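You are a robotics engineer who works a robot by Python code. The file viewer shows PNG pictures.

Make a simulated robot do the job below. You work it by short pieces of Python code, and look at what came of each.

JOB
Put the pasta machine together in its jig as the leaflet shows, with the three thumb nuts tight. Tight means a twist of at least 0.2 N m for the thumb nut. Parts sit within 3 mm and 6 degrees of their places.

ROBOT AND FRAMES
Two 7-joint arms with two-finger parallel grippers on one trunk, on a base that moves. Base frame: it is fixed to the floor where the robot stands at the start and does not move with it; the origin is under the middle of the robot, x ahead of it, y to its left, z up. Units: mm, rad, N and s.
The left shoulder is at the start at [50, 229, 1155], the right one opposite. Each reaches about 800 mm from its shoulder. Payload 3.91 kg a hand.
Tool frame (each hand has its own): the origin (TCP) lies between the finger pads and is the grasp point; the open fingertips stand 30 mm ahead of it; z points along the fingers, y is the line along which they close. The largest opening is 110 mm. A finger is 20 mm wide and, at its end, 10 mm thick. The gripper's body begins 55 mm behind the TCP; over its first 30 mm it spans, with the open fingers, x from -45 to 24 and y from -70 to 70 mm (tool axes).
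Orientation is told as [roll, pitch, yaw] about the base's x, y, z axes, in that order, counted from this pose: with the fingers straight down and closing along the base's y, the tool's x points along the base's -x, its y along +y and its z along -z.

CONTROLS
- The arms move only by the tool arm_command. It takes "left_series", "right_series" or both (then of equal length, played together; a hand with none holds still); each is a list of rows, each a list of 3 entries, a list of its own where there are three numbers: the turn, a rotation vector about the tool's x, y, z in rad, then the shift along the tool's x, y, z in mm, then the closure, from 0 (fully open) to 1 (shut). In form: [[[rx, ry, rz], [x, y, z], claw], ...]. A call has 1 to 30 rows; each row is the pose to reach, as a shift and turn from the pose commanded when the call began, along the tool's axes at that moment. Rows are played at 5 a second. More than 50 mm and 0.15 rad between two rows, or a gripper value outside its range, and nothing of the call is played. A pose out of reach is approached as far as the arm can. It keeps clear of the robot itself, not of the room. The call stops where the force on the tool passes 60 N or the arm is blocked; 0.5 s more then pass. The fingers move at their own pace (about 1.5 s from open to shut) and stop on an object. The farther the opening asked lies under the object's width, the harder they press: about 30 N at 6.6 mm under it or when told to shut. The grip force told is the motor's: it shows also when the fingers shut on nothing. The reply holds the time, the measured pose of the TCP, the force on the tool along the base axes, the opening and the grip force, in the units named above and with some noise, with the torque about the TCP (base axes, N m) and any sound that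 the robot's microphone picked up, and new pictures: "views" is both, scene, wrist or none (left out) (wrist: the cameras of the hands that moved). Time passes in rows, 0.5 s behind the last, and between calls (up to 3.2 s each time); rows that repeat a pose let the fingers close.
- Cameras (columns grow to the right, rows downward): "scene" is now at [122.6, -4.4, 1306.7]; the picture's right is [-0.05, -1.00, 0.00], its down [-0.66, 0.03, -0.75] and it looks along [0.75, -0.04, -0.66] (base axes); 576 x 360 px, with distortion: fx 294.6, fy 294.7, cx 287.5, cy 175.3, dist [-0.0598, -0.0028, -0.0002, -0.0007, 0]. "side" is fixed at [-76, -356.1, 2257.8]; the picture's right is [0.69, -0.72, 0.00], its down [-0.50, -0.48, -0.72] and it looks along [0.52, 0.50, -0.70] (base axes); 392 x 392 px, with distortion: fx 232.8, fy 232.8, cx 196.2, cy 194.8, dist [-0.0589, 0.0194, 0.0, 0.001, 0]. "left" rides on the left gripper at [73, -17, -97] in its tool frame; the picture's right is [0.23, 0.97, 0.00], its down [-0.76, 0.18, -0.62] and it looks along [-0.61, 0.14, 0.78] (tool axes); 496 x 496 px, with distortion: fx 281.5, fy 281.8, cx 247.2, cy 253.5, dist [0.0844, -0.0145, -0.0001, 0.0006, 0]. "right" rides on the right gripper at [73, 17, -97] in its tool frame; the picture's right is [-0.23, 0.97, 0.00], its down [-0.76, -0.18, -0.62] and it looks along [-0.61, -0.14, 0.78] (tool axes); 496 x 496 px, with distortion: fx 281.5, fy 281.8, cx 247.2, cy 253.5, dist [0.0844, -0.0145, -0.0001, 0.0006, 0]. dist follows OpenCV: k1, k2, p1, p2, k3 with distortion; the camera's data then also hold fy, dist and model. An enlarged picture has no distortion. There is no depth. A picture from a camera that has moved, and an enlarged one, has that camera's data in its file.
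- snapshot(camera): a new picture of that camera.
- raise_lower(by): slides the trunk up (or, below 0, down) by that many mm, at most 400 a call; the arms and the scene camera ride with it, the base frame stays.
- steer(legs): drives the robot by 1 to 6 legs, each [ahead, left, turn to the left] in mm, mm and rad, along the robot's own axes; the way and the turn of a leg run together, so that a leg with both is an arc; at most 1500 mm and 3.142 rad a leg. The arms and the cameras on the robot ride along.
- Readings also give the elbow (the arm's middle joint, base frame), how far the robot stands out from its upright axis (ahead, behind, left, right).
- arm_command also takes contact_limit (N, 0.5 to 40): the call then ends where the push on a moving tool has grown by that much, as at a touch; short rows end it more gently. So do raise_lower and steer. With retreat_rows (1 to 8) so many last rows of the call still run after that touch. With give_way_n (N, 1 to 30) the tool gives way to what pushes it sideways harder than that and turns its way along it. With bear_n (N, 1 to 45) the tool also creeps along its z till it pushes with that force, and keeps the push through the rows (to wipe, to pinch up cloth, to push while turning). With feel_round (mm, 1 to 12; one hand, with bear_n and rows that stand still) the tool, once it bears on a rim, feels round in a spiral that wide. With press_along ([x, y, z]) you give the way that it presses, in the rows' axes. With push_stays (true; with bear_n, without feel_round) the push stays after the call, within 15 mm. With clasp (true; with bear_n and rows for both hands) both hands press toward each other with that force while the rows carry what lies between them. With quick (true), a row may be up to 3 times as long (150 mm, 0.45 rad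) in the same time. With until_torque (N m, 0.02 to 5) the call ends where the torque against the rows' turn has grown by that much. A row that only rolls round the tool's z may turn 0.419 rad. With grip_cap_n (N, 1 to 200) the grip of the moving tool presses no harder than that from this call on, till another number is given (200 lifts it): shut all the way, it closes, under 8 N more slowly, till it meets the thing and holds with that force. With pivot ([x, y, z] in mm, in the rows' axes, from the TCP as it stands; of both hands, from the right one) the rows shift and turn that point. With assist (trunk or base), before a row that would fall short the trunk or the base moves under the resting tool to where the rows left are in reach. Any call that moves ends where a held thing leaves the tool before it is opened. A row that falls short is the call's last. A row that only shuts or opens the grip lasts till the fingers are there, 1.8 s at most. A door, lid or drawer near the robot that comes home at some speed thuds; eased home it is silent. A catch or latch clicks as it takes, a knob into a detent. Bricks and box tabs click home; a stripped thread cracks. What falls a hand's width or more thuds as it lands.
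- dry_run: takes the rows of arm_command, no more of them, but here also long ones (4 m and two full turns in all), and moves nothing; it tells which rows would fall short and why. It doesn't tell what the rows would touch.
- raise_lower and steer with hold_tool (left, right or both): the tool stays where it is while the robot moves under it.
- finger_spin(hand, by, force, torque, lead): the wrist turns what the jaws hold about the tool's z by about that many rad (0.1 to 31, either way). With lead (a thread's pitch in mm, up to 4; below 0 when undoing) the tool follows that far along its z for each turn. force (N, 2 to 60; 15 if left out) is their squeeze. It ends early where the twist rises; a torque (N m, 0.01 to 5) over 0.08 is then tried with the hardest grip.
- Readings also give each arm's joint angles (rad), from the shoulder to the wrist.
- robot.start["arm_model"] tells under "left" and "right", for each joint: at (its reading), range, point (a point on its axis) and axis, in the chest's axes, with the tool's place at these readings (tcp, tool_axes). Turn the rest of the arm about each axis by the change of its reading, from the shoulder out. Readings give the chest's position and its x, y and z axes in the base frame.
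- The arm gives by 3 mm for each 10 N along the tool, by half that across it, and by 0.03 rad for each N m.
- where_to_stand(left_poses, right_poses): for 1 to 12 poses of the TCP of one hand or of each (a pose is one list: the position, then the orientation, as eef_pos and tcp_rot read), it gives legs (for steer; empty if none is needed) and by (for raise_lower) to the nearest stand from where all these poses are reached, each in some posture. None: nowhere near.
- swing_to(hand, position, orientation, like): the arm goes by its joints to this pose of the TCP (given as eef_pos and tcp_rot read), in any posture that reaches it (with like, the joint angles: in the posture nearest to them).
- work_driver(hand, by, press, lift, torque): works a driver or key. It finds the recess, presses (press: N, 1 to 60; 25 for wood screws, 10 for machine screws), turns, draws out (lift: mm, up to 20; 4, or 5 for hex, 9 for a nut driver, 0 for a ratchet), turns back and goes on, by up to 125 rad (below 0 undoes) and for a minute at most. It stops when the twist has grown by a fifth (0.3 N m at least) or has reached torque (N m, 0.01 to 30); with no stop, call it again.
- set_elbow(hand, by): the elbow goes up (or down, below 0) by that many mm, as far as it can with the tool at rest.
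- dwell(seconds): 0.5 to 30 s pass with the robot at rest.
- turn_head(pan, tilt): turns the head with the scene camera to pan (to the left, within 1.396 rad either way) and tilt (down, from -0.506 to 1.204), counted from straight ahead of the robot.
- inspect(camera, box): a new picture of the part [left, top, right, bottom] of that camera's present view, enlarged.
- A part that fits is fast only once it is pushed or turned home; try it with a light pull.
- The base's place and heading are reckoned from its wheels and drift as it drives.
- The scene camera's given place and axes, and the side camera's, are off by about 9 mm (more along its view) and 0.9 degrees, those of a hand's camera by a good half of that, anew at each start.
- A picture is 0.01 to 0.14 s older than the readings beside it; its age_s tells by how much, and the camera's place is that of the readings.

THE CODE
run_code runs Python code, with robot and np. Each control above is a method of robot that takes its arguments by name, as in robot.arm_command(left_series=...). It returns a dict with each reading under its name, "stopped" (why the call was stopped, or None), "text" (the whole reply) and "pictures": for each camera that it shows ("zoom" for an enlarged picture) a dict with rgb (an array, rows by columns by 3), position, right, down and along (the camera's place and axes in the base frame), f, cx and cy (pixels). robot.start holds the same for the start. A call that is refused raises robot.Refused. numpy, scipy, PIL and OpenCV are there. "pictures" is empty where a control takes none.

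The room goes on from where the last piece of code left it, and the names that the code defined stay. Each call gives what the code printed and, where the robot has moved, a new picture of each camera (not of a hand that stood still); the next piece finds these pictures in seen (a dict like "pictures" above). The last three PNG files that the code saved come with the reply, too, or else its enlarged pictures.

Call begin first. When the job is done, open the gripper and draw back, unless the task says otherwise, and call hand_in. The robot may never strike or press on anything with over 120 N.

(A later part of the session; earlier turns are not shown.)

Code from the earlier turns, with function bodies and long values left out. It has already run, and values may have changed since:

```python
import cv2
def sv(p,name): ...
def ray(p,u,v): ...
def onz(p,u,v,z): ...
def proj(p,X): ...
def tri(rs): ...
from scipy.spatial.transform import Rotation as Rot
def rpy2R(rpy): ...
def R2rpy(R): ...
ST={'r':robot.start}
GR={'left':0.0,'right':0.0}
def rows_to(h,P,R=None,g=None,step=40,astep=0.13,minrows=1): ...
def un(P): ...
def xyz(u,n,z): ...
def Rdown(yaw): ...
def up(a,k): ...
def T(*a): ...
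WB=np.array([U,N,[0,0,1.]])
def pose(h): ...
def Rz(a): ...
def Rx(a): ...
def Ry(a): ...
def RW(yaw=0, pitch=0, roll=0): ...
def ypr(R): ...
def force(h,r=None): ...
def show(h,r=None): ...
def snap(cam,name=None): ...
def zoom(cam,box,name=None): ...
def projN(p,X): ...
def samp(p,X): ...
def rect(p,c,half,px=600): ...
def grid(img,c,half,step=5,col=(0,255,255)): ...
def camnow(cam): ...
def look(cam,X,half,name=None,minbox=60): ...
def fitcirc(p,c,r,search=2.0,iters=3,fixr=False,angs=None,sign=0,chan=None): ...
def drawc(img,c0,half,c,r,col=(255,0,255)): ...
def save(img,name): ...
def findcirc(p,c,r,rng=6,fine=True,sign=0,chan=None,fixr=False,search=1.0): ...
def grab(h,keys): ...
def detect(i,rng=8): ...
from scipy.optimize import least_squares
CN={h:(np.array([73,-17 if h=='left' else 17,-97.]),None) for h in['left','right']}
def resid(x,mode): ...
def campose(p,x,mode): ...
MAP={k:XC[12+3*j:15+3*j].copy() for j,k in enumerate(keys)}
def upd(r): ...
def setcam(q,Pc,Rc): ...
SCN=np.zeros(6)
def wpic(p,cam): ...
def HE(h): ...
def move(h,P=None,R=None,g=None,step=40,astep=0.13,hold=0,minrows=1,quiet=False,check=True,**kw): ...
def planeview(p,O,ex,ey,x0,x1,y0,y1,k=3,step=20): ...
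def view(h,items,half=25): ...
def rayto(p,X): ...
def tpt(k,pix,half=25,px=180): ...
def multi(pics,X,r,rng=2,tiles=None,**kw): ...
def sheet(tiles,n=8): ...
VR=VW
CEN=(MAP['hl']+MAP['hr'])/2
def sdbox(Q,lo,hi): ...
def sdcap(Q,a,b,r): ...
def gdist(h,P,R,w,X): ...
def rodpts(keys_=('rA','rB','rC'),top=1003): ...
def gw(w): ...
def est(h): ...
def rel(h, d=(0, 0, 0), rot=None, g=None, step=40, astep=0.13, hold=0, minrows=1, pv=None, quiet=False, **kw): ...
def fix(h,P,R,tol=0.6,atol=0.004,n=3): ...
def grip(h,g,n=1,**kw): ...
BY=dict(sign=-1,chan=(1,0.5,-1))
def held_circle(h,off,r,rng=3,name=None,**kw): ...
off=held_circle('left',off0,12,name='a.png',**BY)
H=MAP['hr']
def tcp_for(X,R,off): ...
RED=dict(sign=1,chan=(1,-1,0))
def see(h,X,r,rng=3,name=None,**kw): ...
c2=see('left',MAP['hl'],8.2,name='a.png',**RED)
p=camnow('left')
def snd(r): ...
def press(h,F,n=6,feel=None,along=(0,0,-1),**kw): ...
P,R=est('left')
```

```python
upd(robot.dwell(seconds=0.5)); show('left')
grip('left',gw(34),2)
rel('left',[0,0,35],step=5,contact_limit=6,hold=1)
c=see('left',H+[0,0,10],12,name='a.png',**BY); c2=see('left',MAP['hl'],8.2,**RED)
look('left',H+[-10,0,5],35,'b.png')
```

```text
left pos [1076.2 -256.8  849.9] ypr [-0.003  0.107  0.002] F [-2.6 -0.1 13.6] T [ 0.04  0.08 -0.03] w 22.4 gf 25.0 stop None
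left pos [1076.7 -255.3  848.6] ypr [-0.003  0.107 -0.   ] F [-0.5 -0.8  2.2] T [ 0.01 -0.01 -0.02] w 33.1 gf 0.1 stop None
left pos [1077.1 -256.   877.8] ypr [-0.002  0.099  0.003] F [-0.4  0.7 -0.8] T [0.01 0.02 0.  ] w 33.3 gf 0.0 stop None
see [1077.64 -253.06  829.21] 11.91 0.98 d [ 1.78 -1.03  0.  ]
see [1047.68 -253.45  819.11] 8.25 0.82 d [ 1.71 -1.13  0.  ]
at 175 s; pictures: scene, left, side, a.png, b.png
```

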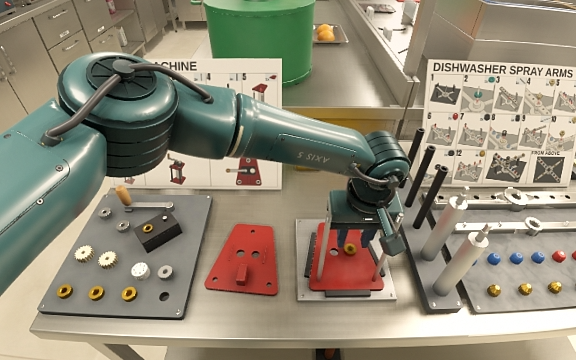

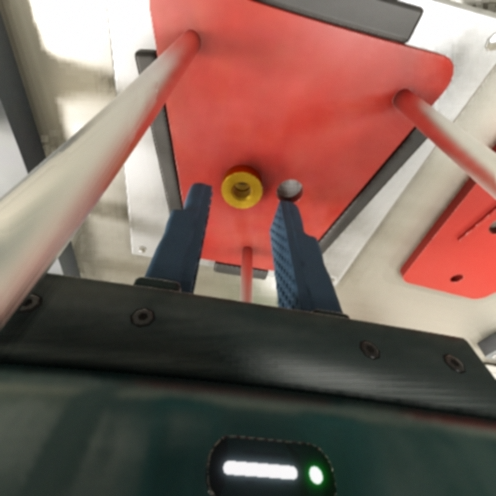

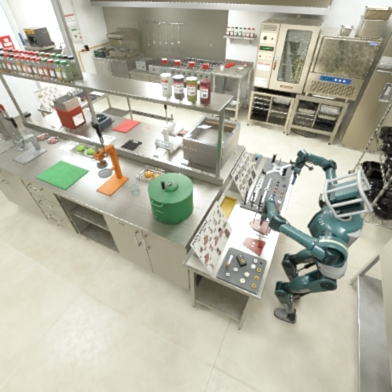

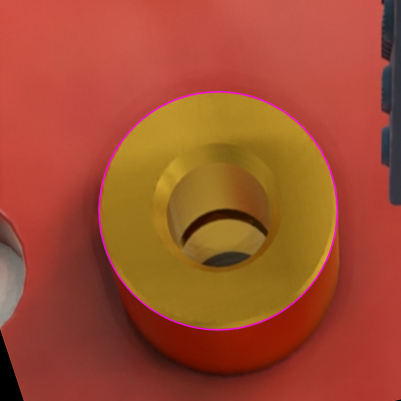

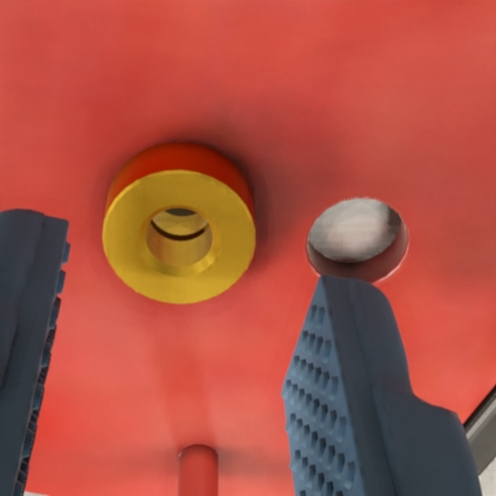

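```python
rel('left',[0,0,200],step=15,contact_limit=6)
def pick_bush(k,R,w=40,tipz=817.6):
    B=MAP[k]; Pg=np.array([B[0],B[1],tipz])-R[:,2]*30
    move('left',Pg+[0,0,100],R,g=gw(w))
    move('left',Pg+[0,0,22],R,hold=2)
    c=see('left',B,12,**BY); P,Re=est('left')
    tgt=np.array([c[0],c[1],tipz])-R[:,2]*30
    rel('left',[*(tgt-P)[:2],0],Rot.from_matrix(R@Re.T).as_rotvec(),hold=1,quiet=True)
    r=rel('left',[0,0,tgt[2]-P[2]],step=4,contact_limit=4,hold=1)
    grip('left',gw(14),3)
    p=look('left',B,25); c,r_,q,_=findcirc(p,B,12,3,**BY); P,Re=est('left'); off0=Re.T@(c-P); print(c,r_,q,off0,P)
    rel('left',[0,0,12],step=3,contact_limit=15)
    rel('left',[0,0,40],hold=1)
    return held_circle('left',off0,12,name='a.png',**BY)
move('left',[760,-330,1080],RW())
off=pick_bush('b3',RW())
```

```text
left pos [1077.3 -256.9 1077.1] ypr [-0.002  0.099  0.001] F [ 0.1 -0.   0.3] T [ 0.02  0.   -0.01] w 33.3 gf 0.0 stop None
left pos [ 760.9 -331.1 1082. ] ypr [0.003 0.004 0.003] F [-0.6  0.6  0.4] T [-0.02 -0.02 -0.04] w 33.3 gf 0.0 stop None
left pos [ 681.  -350.1  948.1] ypr [0.003 0.002 0.003] F [-0.8 -0.6 -0.3] T [ 0.01  0.02 -0.01] w 39.6 gf 0.1 stop None
left pos [ 681.5 -347.6  868.7] ypr [-0.004 -0.008 -0.002] F [ 0.3 -0.9  0.7] T [ 0.01  0.01 -0.01] w 39.6 gf 0.0 stop None
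see [ 682.66 -349.24  826.31] 11.97 1.0 d [ 0.66 -0.7   0.  ]
left pos [ 683.8 -350.3  847. ] ypr [ 0.002  0.002 -0.004] F [0.  0.  0.8] T [ 0.01 -0.03 -0.01] w 39.6 gf 0.0 stop None
left pos [ 682.9 -349.3  848.4] ypr [0.004 0.002 0.007] F [-1.8  0.1  0.8] T [0.   0.05 0.02] w 22.8 gf 27.5 stop None
[ 682.746 -348.291  826.311] 12.031967908995012 0.7583333333333333 [-1.187 -0.394 22.58 ] [ 682.512 -349.52   848.891]
left pos [ 682.4 -349.8  859.9] ypr [0.003 0.001 0.006] F [-0.2  0.3 -0.5] T [-0.03 -0.02  0.01] w 22.8 gf 28.1 stop None
left pos [ 682.1 -351.1  900.6] ypr [0.005 0.001 0.006] F [0.2 0.6 0.2] T [-0.02 -0.03  0.01] w 22.8 gf 28.1 stop None
held [-1.47 -0.3  22.58] 11.68 0.625
at 193 s; pictures: scene, left, side, a.png
```

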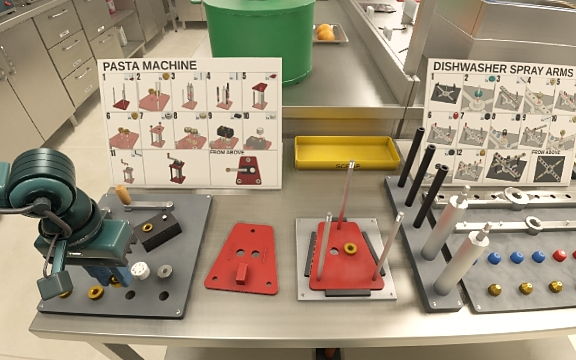

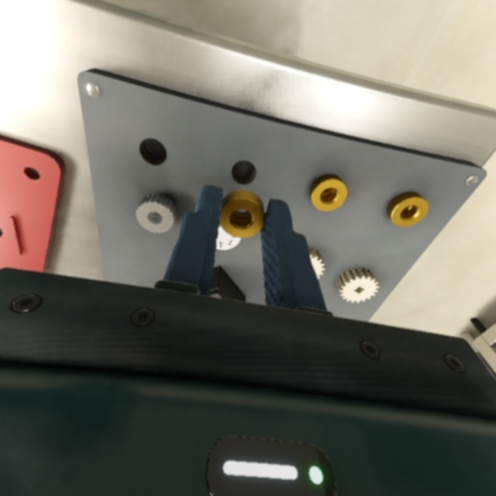

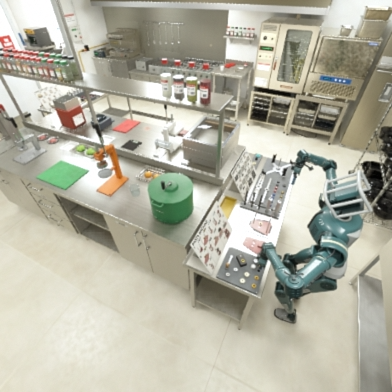

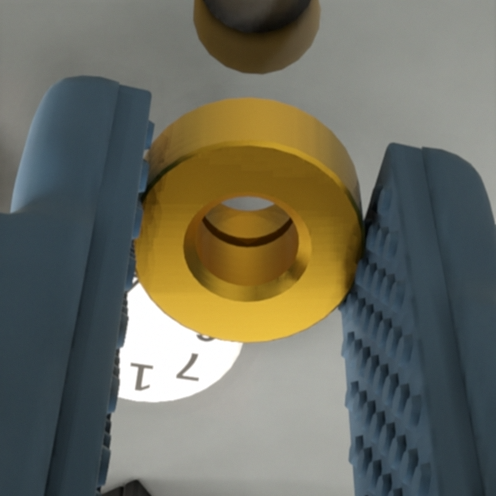

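```python
off=np.array([-1.3,-0.35,22.6])
Rb=RW(np.radians(119)); H=MAP['hl']+[1,-1,-1]
Ps=tcp_for(H+[0,0,10],Rb,off)
move('left',[760,-330,1080],RW())
move('left',[Ps[0],Ps[1],1080],Rb,hold=2)
fix('left',[Ps[0],Ps[1],1080],Rb,tol=1)
rel('left',[0,0,-130],step=10,contact_limit=5)
print(ST['r']['left_joint angles'],WB@ST['r']['left_elbow'])
c=see('left',MAP['hl'],8.2,**RED)
p=look('scene',[1060,-260,980],130,'a.png')
```

```text
left pos [ 760.2 -329.5 1080.4] ypr [-0.007  0.004 -0.004] F [-0.2 -0.4 -0.9] T [-0.02 -0.01  0.02] w 22.8 gf 28.1 stop None
left pos [1048.2 -251.1 1078.4] ypr [ 2.083 -0.002  0.007] F [-0.2 -0.5 -0.6] T [-0.02  0.01 -0.01] w 22.8 gf 28.2 stop None
fix left [1047.3 -252.9 1080.6] [ 2.081 -0.006 -0.001] err [-0.9  0.1  0.6]
left pos [1047.6 -252.4  949.9] ypr [ 2.082 -0.006 -0.001] F [ 0.6  0.4 -1.1] T [-0.   -0.01  0.  ] w 22.8 gf 28.3 stop None
[1.883, -0.166, -2.122, 1.258, -1.047, 1.129, 0.161] [ 793.113 -365.822 1254.9  ]
see [1045.73 -251.65  819.11] 8.27 1.0 d [-0.23  0.67  0.  ]
at 206 s; pictures: scene, left, side, a.png
```

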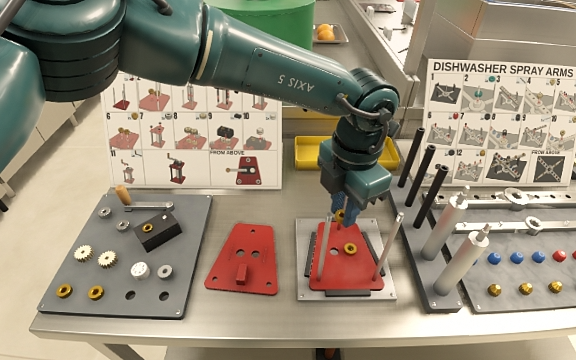

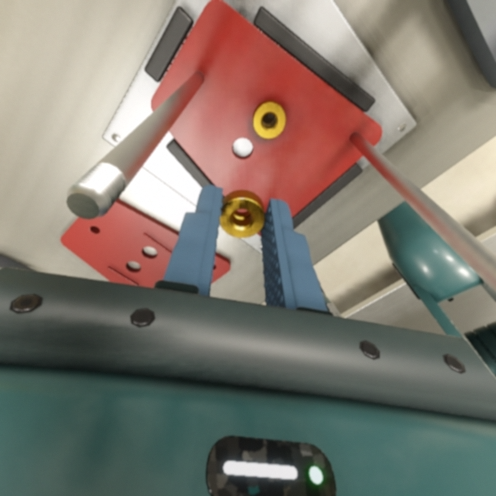

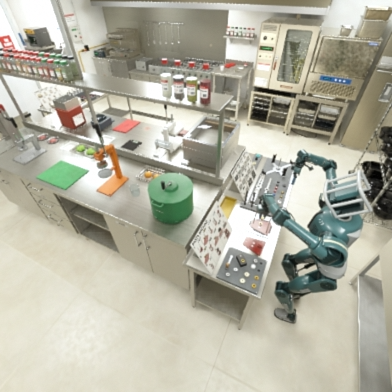

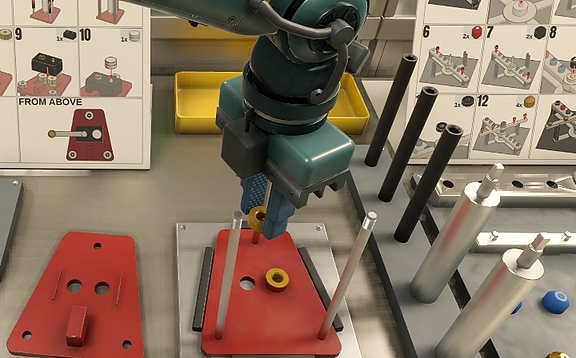

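```python
P,R=est('left'); Ps=tcp_for(c+[0,0,9],Rb,off)
rel('left',Ps+[0,0,26]-P,Rot.from_matrix(Rb@R.T).as_rotvec()*0.7,step=10,contact_limit=5,hold=1)
for z in(819.1,818):
    c=see('left',[*MAP['hl'][:2],z],8.2,name='a.png',**RED); c2=see('left',[*MAP['hr'][:2],z+10],12,**BY)
P,R=est('left'); print('bush top',P+R@off, ypr(R))
```

```text
left pos [1047.5 -251.2  876.8] ypr [ 2.074 -0.005 -0.001] F [0.3 0.5 0.2] T [-0.    0.02  0.  ] w 22.8 gf 27.8 stop None
see [1047.13 -251.19  819.1 ] 8.23 0.71 d [1.17 1.13 0.  ]
see [1076.88 -250.61  829.1 ] 11.86 0.95 d [1.02 1.42 0.  ]
see [1046.73 -251.54  818.  ] 8.29 0.7 d [0.77 0.79 0.  ]
see [1076.68 -250.96  828.  ] 11.95 0.97 d [0.82 1.07 0.  ]
bush top [1046.731 -251.618  854.41 ] [ 2.075 -0.005 -0.001]
at 210 s; pictures: scene, left, side, a.png
```

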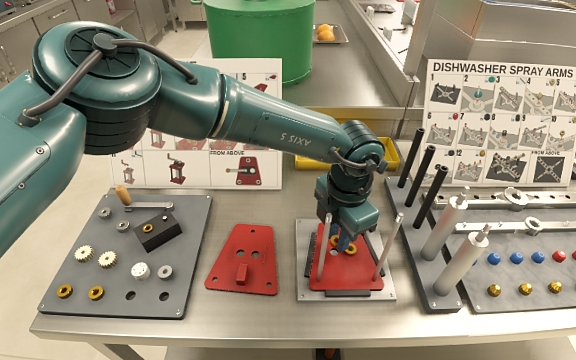

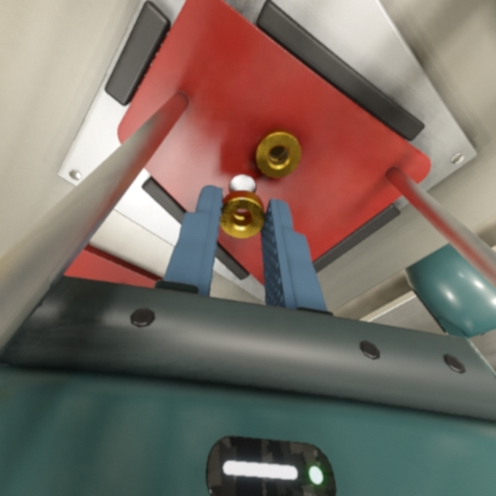

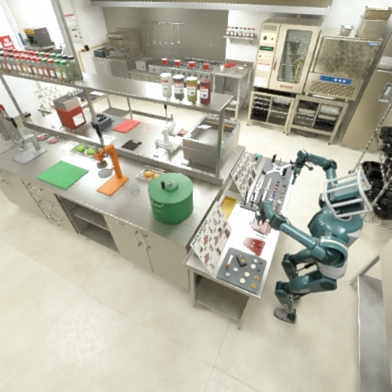

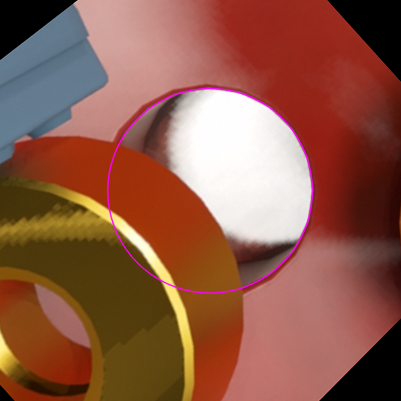

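```python
rel('left',[0,0,-14],step=3,contact_limit=5,quiet=True)
r=rel('left',[0,0,-16],step=1.5,contact_limit=4); snd(r)
P,R=est('left'); print('bush top',P+R@off)
```

```text
left pos [1047.4 -250.7  849.6] ypr [ 2.074 -0.006 -0.001] F [-0.3  0.1  0.9] T [-0.02  0.02  0.  ] w 22.8 gf 27.6 stop stopped in row 11 (left hand): the force on the tool changed by as much as was asked; the commanded pose now lies on the row's line, as far along as the tool got
  > stopped in row 11 (left hand): the force on the tool changed by as much as was asked; the commanded pose now lies on the row's line, as far along as the tool got
bush top [1046.048 -251.533  827.113]
at 214 s; pictures: scene, left, side
```

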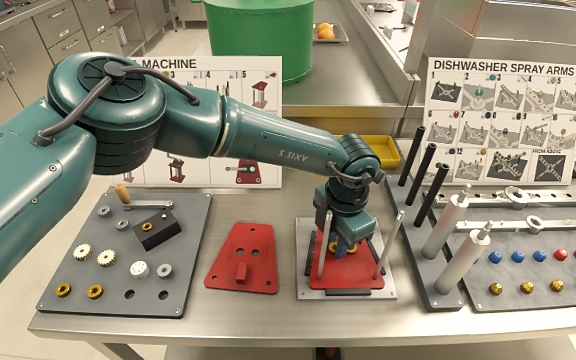

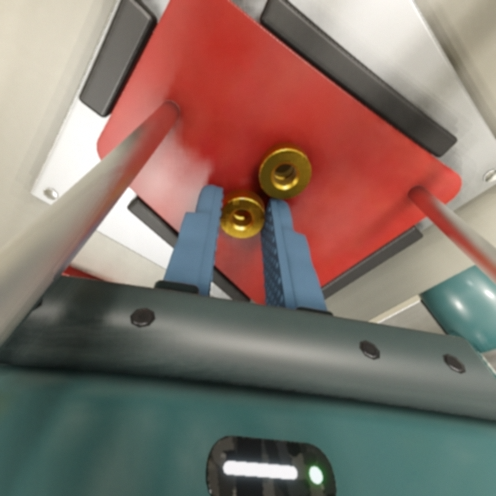

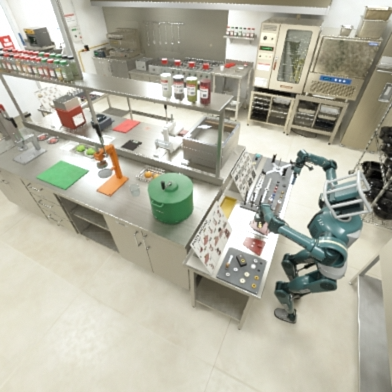

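```python
r=press('left',12,6)
rel('left',[0,0,3.3],hold=1)
grip('left',gw(33),2)
rel('left',[0,0,40],step=5,contact_limit=6,hold=1)
c=see('left',[*MAP['hl'][:2],828],12,**BY); c2=see('left',[*MAP['hr'][:2],828],12,**BY)
look('left',CEN+[0,0,5],35,'b.png')
rel('left',[0,0,195],step=15,contact_limit=6)
```

```text
left pos [1047.4 -250.6  849.4] ypr [ 2.074 -0.008 -0.001] F [-2.2 -2.1 10.2] T [-0.06  0.01  0.02] w 22.8 gf 27.4 stop None
left pos [1047.5 -250.4  849.5] ypr [ 2.073 -0.005 -0.001] F [-1.7 -1.8  3.4] T [-0.04  0.04 -0.05] w 22.8 gf 27.9 stop None
left pos [1047.4 -250.5  849.6] ypr [ 2.072 -0.008 -0.001] F [ 0.3 -0.1 -0.3] T [-0.    0.02  0.01] w 32.9 gf 0.1 stop None
left pos [1048.6 -252.   887.5] ypr [ 2.072 -0.008 -0.001] F [ 0.2  0.2 -1. ] T [-0.01  0.04 -0.01] w 32.9 gf 0.1 stop None
see [1045.95 -252.38  828.  ] 11.64 0.75 d [-0.01 -0.06  0.  ]
see [1076.72 -252.13  828.  ] 11.95 0.91 d [ 0.86 -0.1   0.  ]
left pos [1049.7 -251.4 1082.7] ypr [ 2.072 -0.008 -0.001] F [0.3 0.8 0.4] T [-0.02 -0.    0.  ] w 32.9 gf 0.1 stop None
at 227 s; pictures: scene, left, side, b.png
```

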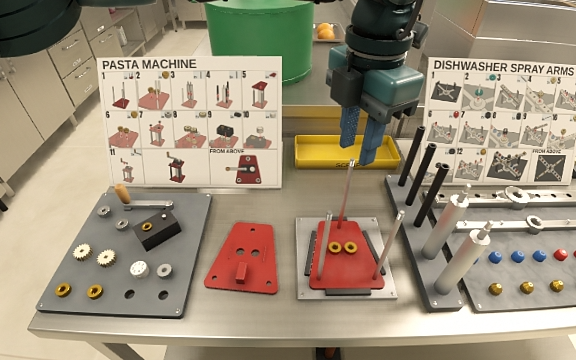

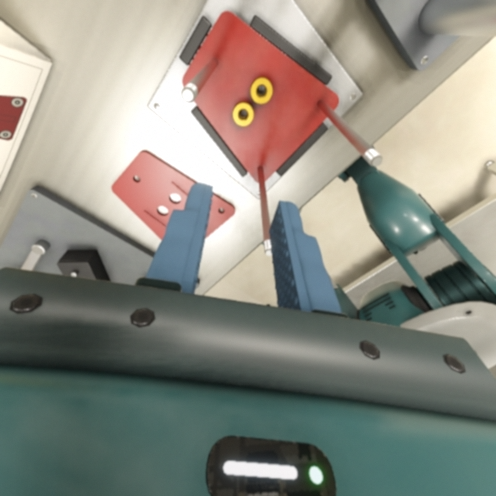

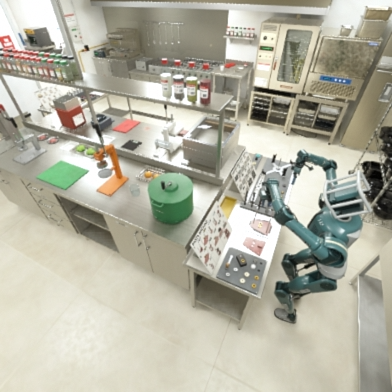

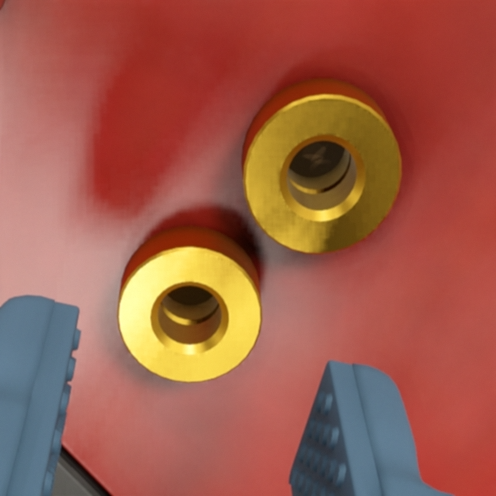

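```python
move('left',[860,-310,1080],RW(0))
OBSP=(np.array([880,-300,920.]),RW(-0.95,0.45))
move('left',[860,-310,1000],OBSP[1],g=0)
move('left',*OBSP)
Rr=RW(-np.pi/2); X=MAP['ro1']
move('right',[X[0],X[1],1160],Rr,g=gw(52))
move('right',[X[0],X[1],1065],Rr,hold=2)
p=look('right',X-[0,0,20],35,'a.png')
p=look('left',CEN+[0,0,15],40,'b.png')
```

```text
left pos [ 860.2 -309.1 1081.1] ypr [ 0.004 -0.002  0.008] F [0.5 0.3 0.3] T [-0.04  0.   -0.01] w 32.9 gf 0.1 stop None
left pos [ 860.2 -311.1  999.6] ypr [-0.947  0.451 -0.002] F [0.1 0.1 0.1] T [0.03 0.02 0.01] w 109.7 gf 0.1 stop None
left pos [ 878.8 -299.5  920.5] ypr [-0.951  0.452 -0.002] F [-0.3  0.2 -0.4] T [-0.03  0.02 -0.06] w 109.7 gf 0.0 stop None
right pos [1225.5 -332.6 1160.4] ypr [-1.571  0.001  0.   ] F [-1.3  0.3 -0.6] T [-0.03 -0.02 -0.01] w 52.5 gf 0.1 stop None
right pos [1224.7 -333.4 1064.4] ypr [-1.571  0.003  0.   ] F [-0.2  0.8  0. ] T [ 0.02  0.01 -0.02] w 52.5 gf 0.0 stop None
at 239 s; pictures: scene, right, left, side, a.png, b.png
```

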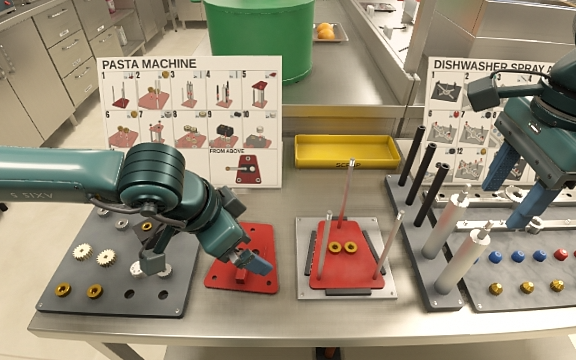

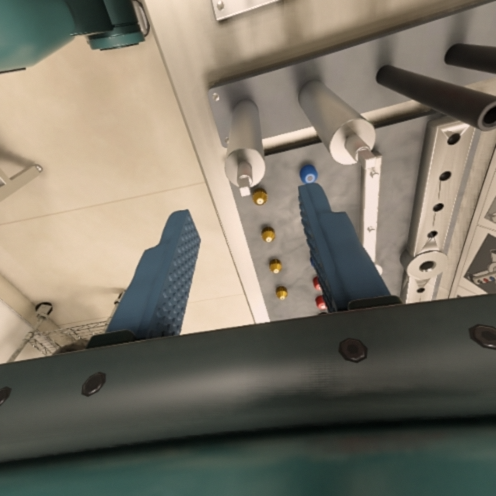

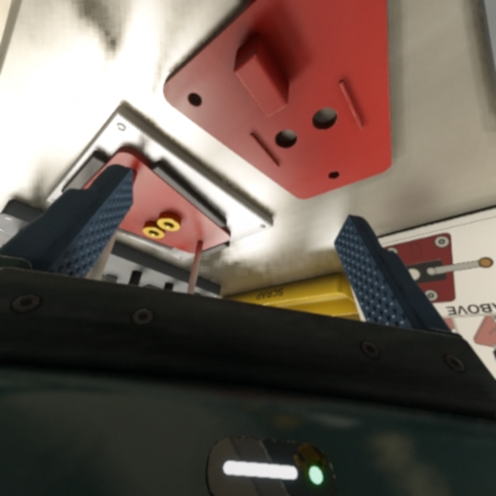

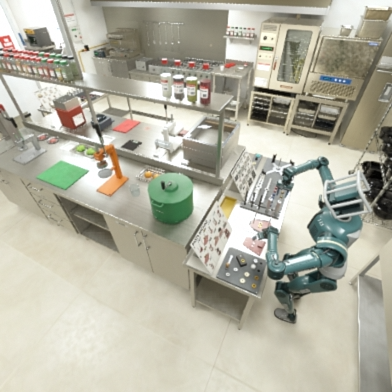

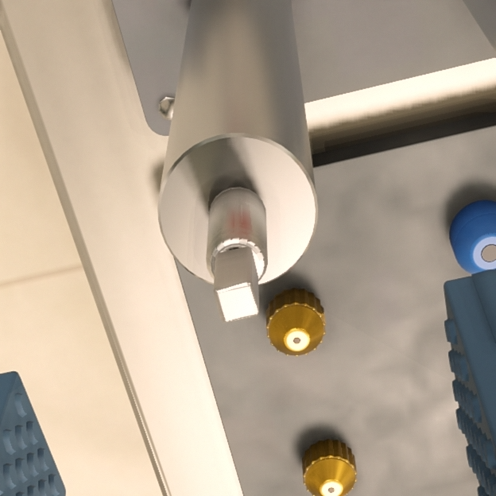

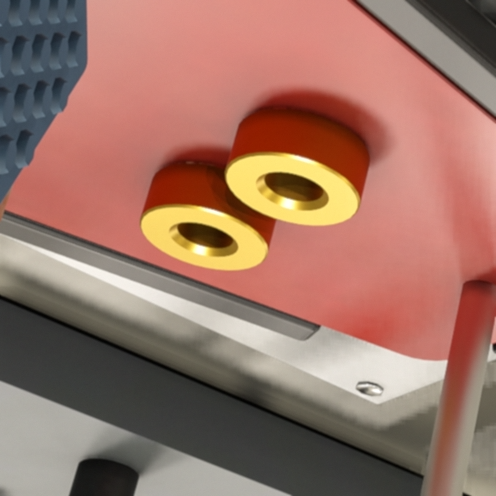

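```python
tl=[]
for k in['ro1','ro2']:
    X=MAP[k]-[0,0,35]; pn=look('right',MAP[k]-[0,0,20],40)
    X2,e,rad=multi([v[k] for v in VR if k in v]+[pn],X,13.8,rng=3,tiles=tl,search=0.8); print(k,X2,e,rad); MAP[k+'b']=X2
    save(grid(rect(pn,MAP[k],8,400),MAP[k],8,2,(255,0,0)),k+'.png')
save(sheet(tl),'a.png')
```

```text
ro1 [1225.08  -333.347  977.533] [0.46 0.69 1.  ] [13.42 13.42 13.41]
ro2 [1226.255 -263.937  973.035] [0.93 0.79 0.6  1.06] [13.49 13.52 13.74 13.53]
at 239 s; pictures: ro1.png, ro2.png, a.png
```

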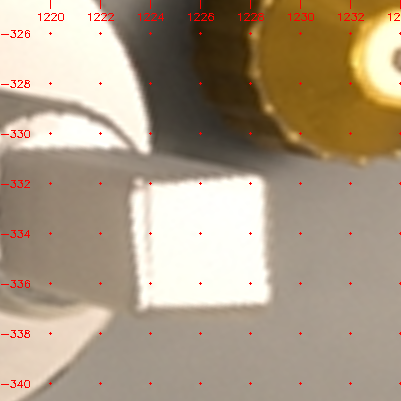

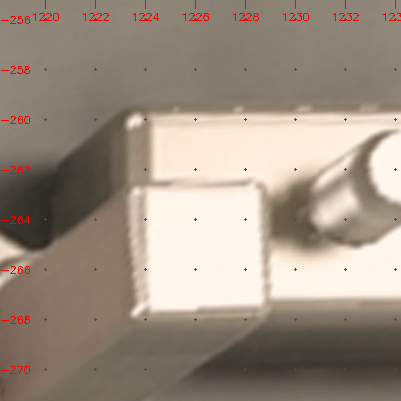

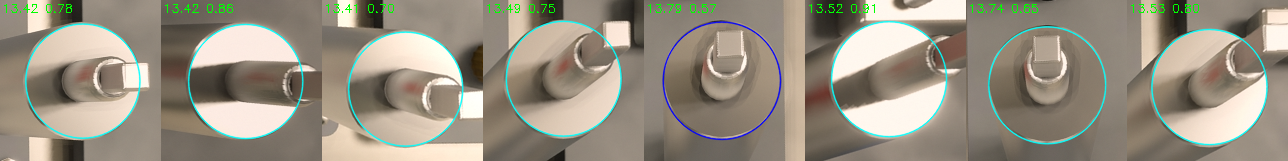

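```python
def pick_tall(X,r,R,zt,wopen,wshut,lift=30,**kw):
    c=see('right',X,r,search=0.8,**kw); P,Re=est('right')
    rel('right',[c[0]-P[0],c[1]-P[1],0],Rot.from_matrix(R@Re.T).as_rotvec(),hold=1,quiet=True)
    rel('right',[0,0,zt-P[2]],step=8,contact_limit=5,hold=1)
    c=see('right',X,r,search=0.8,name='b.png',**kw); P,Re=est('right'); print('rel',c-P,ypr(Re))
    if np.linalg.norm((c-P)[:2])>0.7: rel('right',[*(c-P)[:2],0],hold=1)
    grip('right',gw(wshut),3)
    c=see('right',X,r,search=0.8,**kw); P,Re=est('right'); o=Re.T@(c-P); print('off',o,'axis in tool',Re.T@[0,0,-1])
    r_=rel('right',[0,0,lift],step=3,contact_limit=20,hold=3); snd(r_)
    return o,Re
offr,Rg=pick_tall([1226,-334,973.5],13.5,Rr,970,52,15)
```

```text
see [1226.84 -334.72  973.5 ] 13.39 0.71 d [ 0.84 -0.72  0.  ]
right pos [1227.  -335.1  971.7] ypr [-1.571  0.003  0.   ] F [-0.6  0.7 -0.4] T [-0.    0.02  0.02] w 52.5 gf 0.0 stop None
see [1227.2  -335.37  973.5 ] 13.39 0.76 d [ 1.2  -1.37  0.  ]
rel [ 0.121 -0.69   1.956] [-1.57   0.002  0.   ]
right pos [1226.9 -335.1  971.9] ypr [-1.571  0.001  0.   ] F [ 0.5  0.2 -1.1] T [-0.04  0.    0.02] w 52.5 gf 0.0 stop None
right pos [1227.  -335.6  972. ] ypr [-1.571 -0.006  0.001] F [ 0.5 -0.1 -0.1] T [-0.    0.03 -0.01] w 27.5 gf 29.3 stop None
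see [1227.68 -334.96  973.5 ] 13.44 0.87 d [ 1.68 -0.96  0.  ]
off [-0.283 -0.299 -1.451] axis in tool [-0.005 -0.001  1.   ]
right pos [1228.1 -333.6 1001.9] ypr [-1.571 -0.004  0.001] F [ 1.2 -0.6 -3.8] T [-0.   -0.01  0.  ] w 27.5 gf 30.2 stop None
at 248 s; pictures: scene, right, side, b.png
```

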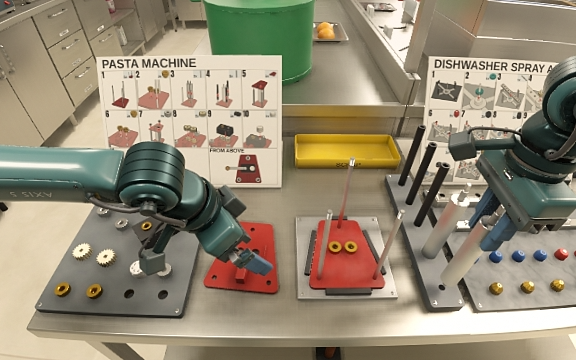

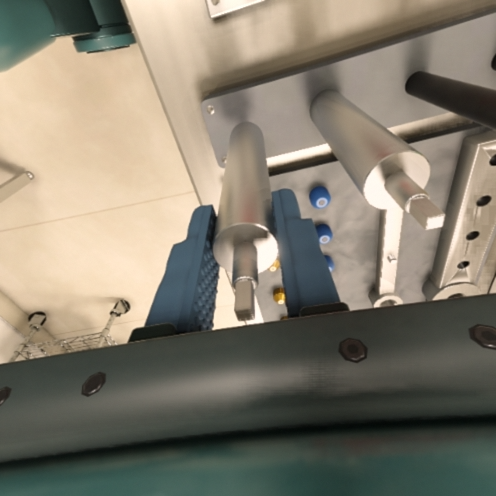

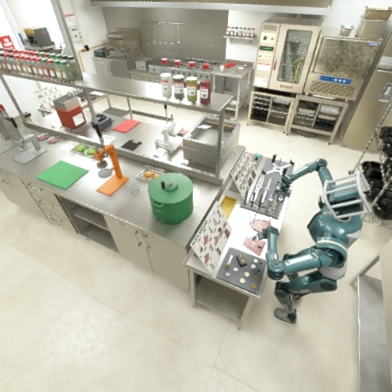

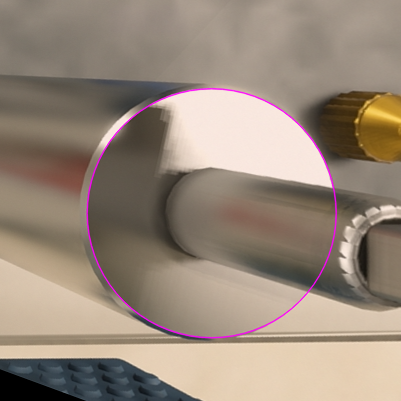

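```python
rel('right',[0,0,200],step=25)
P,R=est('right')
move('right',[MAP['hl'][0]+0.7,MAP['hl'][1],1200],Rr,step=25,hold=2)
MAP['bl']=np.array([1046.5,-252.4,828.3]);MAP['br']=np.array([1076.5,-252.1,828.3])
def cal_scene(items,rng=20):
    global SCN
    obs=[];tl=[]
    for k,r,kw in items:
        p=look('scene',MAP[k],r+rng+5); c,r_,q,_=findcirc(p,MAP[k],r,rng,**kw)
        tl.append(drawc(rect(p,MAP[k],r+rng+2,160),MAP[k],r+rng+2,c,r_)); print(k,(c-MAP[k]).round(1),round(r_,1),round(q,2))
        if q>0.4: obs.append((p,MAP[k],projN(p,c)))
    def f(x):
        o=[]
        for p,X,uv in obs:
            Rc=p['gR']@Rot.from_rotvec(x[3:]/1000).as_matrix(); c=Rc.T@(X-p['gpos']-p['gR']@x[:3])
            o+=[c[0]-c[2]*(uv[0]-p['cx'])/p['f'],c[1]-c[2]*(uv[1]-p['cy'])/p['f']]
        return np.r_[o,x[:3]/30,x[3:]/50]
    s=least_squares(f,SCN,loss='soft_l1',f_scale=0.5); print(s.x.round(1),f(s.x).round(1)); save(sheet(tl),'a.png'); return s.x
SCN=cal_scene([('b1',12,BY),('b2',12,BY),('br',12,BY),('t3',4.6,RED),('t1',4.6,RED),('s1',8,{}),('s3',8,{})],rng=18)
```

```text
right pos [1227.4 -334.9 1200.5] ypr [-1.571 -0.004  0.001] F [-0.4  0.7 -2.9] T [0.   0.   0.03] w 27.5 gf 30.9 stop None
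right pos [1045.3 -252.6 1199.5] ypr [-1.571 -0.004  0.001] F [ 0.1 -0.4 -3.3] T [0.02 0.03 0.01] w 27.5 gf 29.8 stop None
b1 [-12.1  -3.6   0. ] 12.3 0.84
b2 [-9.9 -4.4  0. ] 12.3 0.89
br [  2.9 -11.1   0. ] 12.1 0.93
t3 [-1.4 -9.8  0. ] 4.8 0.97
t1 [-0.3 -7.2  0. ] 4.8 0.88
s1 [ 9.3 -8.9  0. ] 7.7 0.82
s3 [10.4 -6.9  0. ] 8.2 0.68
[  1.9   1.4  17.6   8.   -7.6 -14.2] [ 0.2 -0.1 -0.2  0.2  0.   0.   0.1 -0.  -0.1 -0.2 -0.  -0.  -0.   0.1  0.1  0.   0.6  0.2 -0.2 -0.3]
at 252 s; pictures: scene, right, side, a.png
```

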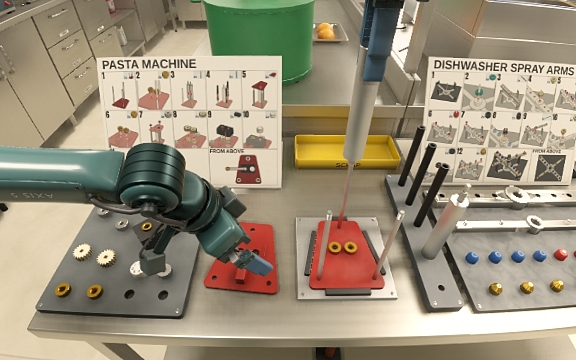

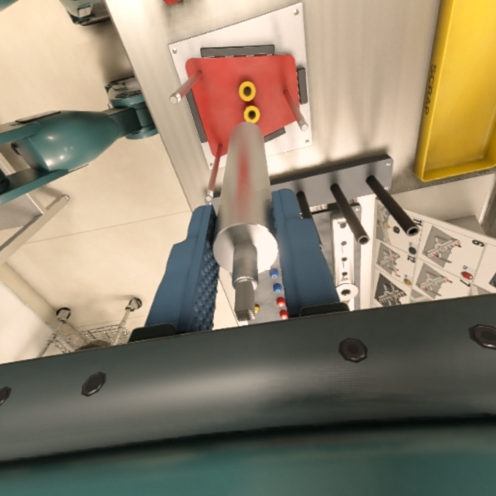

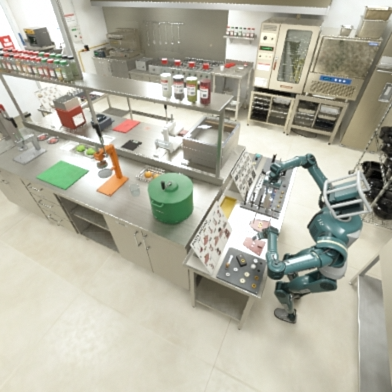

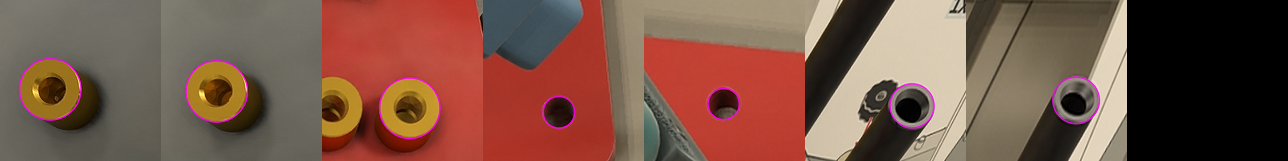

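```python
H=MAP['br']
move('right',[H[0],H[1],1200],Rr,step=25,hold=1)
fix('right',[H[0],H[1],1200],Rr,tol=1)
rel('right',[0,0,-185],step=12,contact_limit=5,hold=1)
def sideview(cam,X,half=20,z0=-15,z1=45,k=10,step=5):
    X=np.array(X,float); p=look(cam,X+[0,0,(z0+z1)/2],max(half,(z1-z0)/2))
    d=X-p['position']; d[2]=0; d/=np.linalg.norm(d); ex=np.array([d[1],-d[0],0])
    img=planeview(p,X,ex,[0,0,-1],-half,half,-z1,-z0,k=k,step=step)
    cv2.line(img,(int(half*k),0),(int(half*k),img.shape[0]),(0,255,0),1)
    return img,ex,p
a,e1,_=sideview('left',H,z1=60); b,e2,_=sideview('scene',H,z1=60); print(e1,e2); save(np.hstack([a,b]),'a.png')
```

```text
right pos [1076.7 -251.  1201. ] ypr [-1.569  0.005  0.001] F [-0.  -0.8 -2.5] T [0.   0.   0.03] w 27.5 gf 29.9 stop None
fix right [1078.1 -252.5 1199.4] [-1.577 -0.006 -0.001] err [ 1.6 -0.4 -0.6]
right pos [1078.3 -253.3 1015.5] ypr [-1.577 -0.004  0.001] F [-0.  -0.8 -2.9] T [-0.02 -0.    0.01] w 27.5 gf 30.0 stop None
[ 0.409 -0.912  0.   ] [ 0.937 -0.35   0.   ]
at 263 s; pictures: scene, right, side, a.png
```

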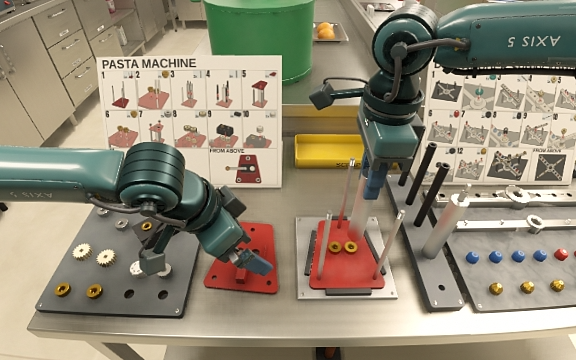

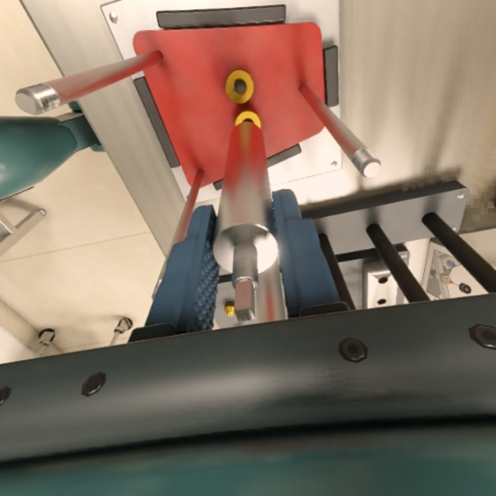

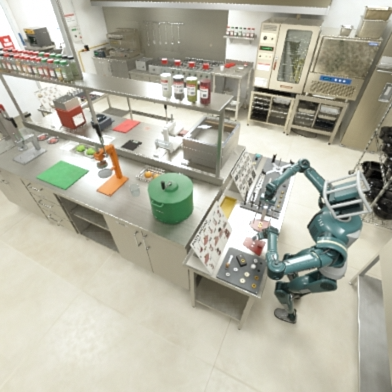

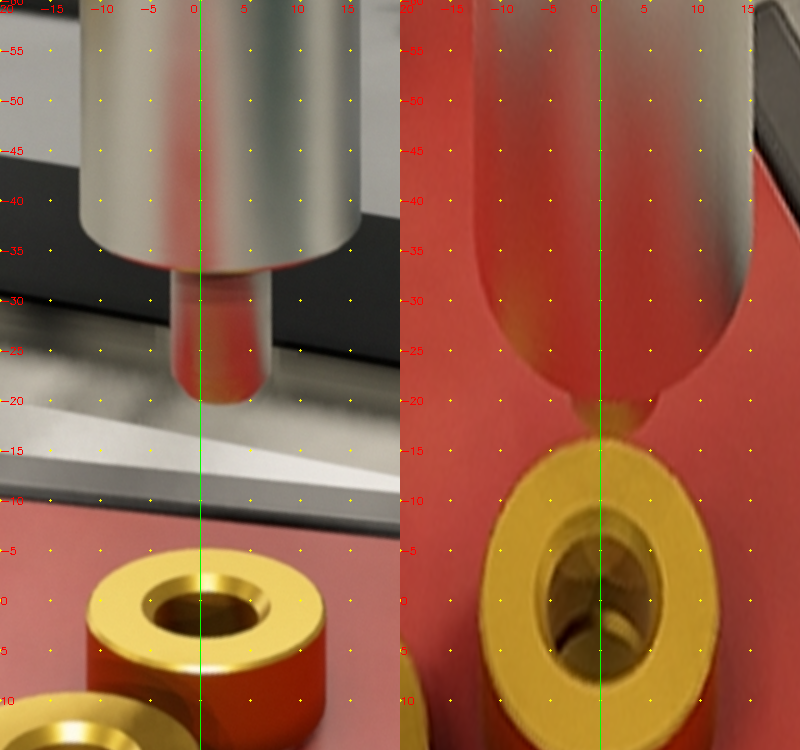

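```python
def solve2(e1,d1,e2,d2): return np.linalg.solve(np.array([e1[:2],e2[:2]]),[d1,d2])
rel('right',[-1.0,1.1,-16],step=4,contact_limit=5,hold=1)
a,e1,_=sideview('left',H,z1=60); b,e2,_=sideview('scene',H,z1=60); save(np.hstack([a,b]),'a.png')
```

```text
right pos [1076.6 -252.9  998.5] ypr [-1.577 -0.004 -0.001] F [-0.7  0.9 -2.7] T [ 0.01 -0.02  0.01] w 27.5 gf 29.8 stop None
at 264 s; pictures: scene, right, side, a.png
```

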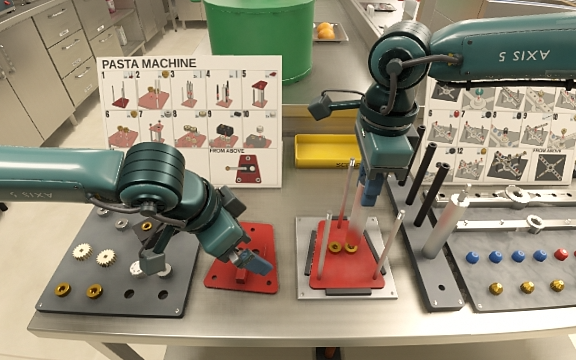

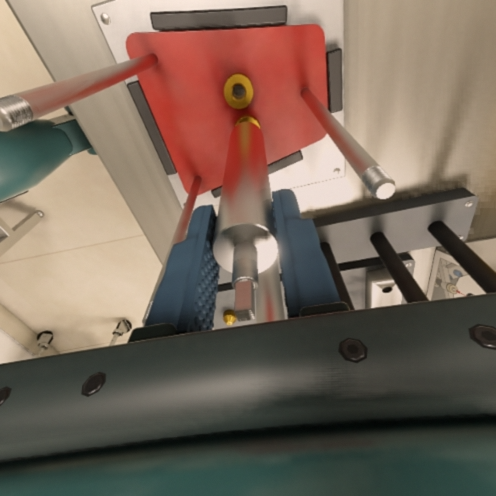

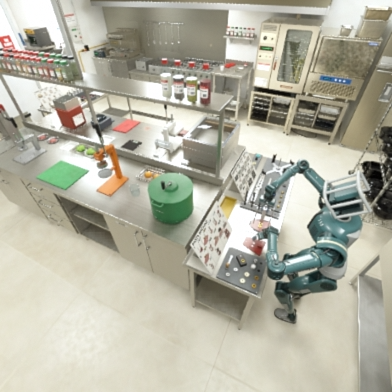

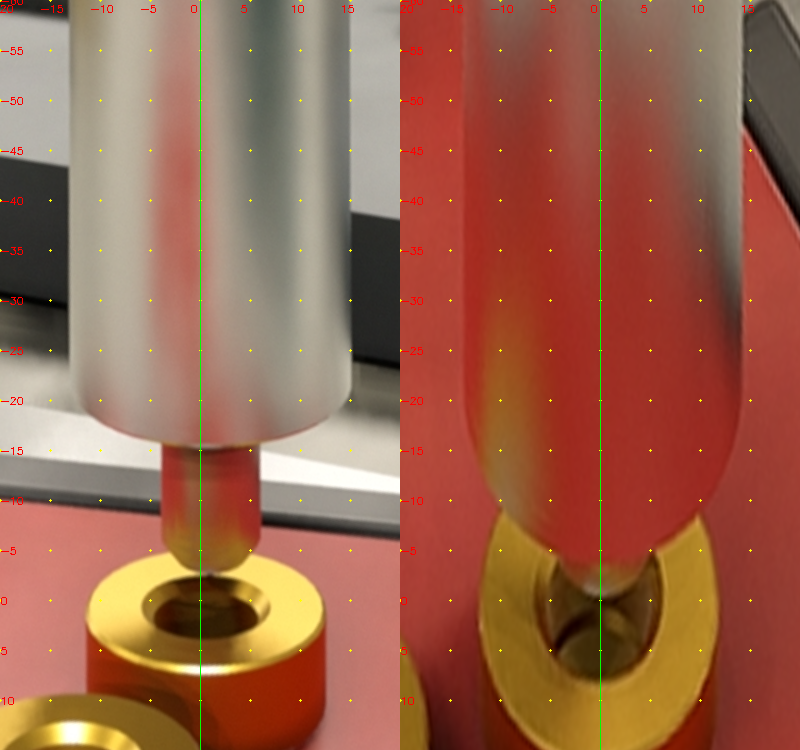

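```python
rel('right',[-0.3,0.4,-1],quiet=True)
r=rel('right',[0,0,-26],step=2,contact_limit=7); snd(r)
a,e1,_=sideview('left',H,z1=60); b,e2,_=sideview('scene',H,z1=60); save(np.hstack([a,b]),'a.png')
```

```text
right pos [1077.4 -250.8  977.2] ypr [-1.577 -0.004 -0.001] F [-0.1  0.2 -2.2] T [-0.04  0.01  0.  ] w 27.5 gf 29.9 stop stopped in row 13 (right hand): the force on the tool changed by as much as was asked; the commanded pose now lies on the row's line, as far along as the tool got
  > stopped in row 13 (right hand): the force on the tool changed by as much as was asked; the commanded pose now lies on the row's line, as far along as the tool got
at 268 s; pictures: scene, right, side, a.png
```

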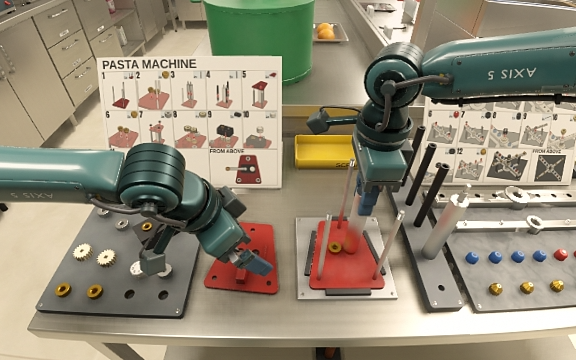

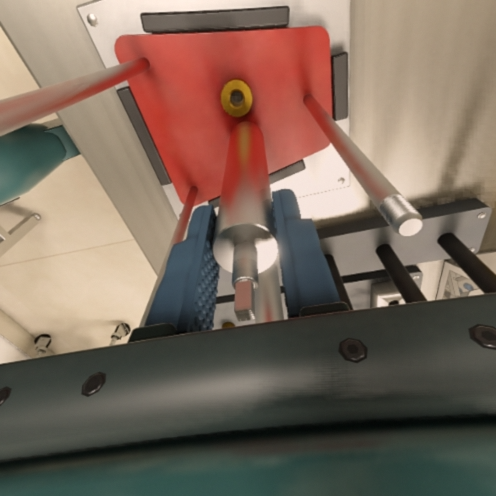

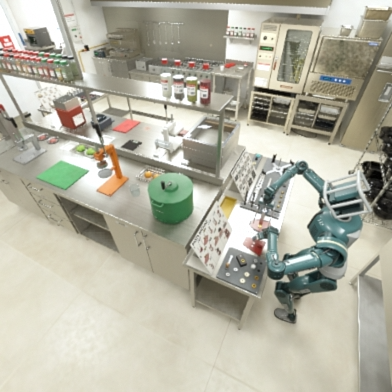

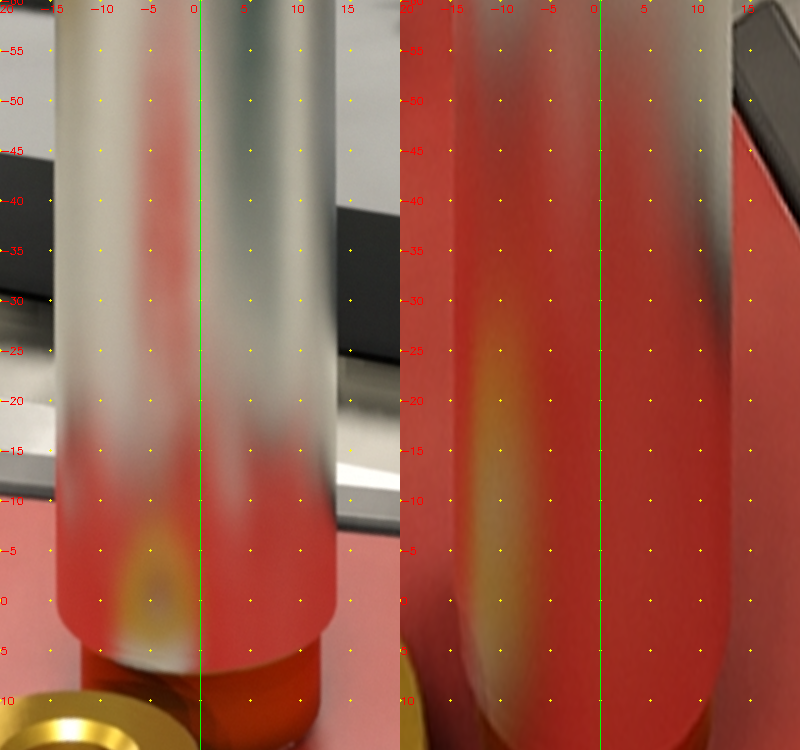

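```python
r=press('right',10,6)
rel('right',[0,0,2.5],hold=1)
grip('right',gw(46),2)
rel('right',[0,0,110],step=10,contact_limit=5,hold=1)
c=see('right',[1076.5,-252.1,978.5],13.5,name='a.png',search=0.8)
```

```text
right pos [1077.2 -250.8  977.2] ypr [-1.577 -0.004  0.001] F [ 0.5 -1.1  7.8] T [-0.14 -0.06  0.02] w 27.5 gf 30.0 stop None
right pos [1077.6 -250.7  977.2] ypr [-1.577 -0.006 -0.001] F [-0.4 -0.7  1.1] T [ 0.01 -0.05  0.  ] w 27.5 gf 29.5 stop None
right pos [1077.5 -250.8  977.3] ypr [-1.577 -0.004 -0.001] F [ 0.7 -0.3  0.2] T [-0.    0.02  0.02] w 45.5 gf 0.1 stop None
right pos [1078.2 -250.9 1085.2] ypr [-1.577 -0.006 -0.001] F [-0.3 -0.2 -0.1] T [-0.04  0.01  0.03] w 45.5 gf 0.0 stop None
see [1077.83 -252.02  978.5 ] 13.96 0.8 d [1.33 0.08 0.  ]
at 276 s; pictures: scene, right, side, a.png
```

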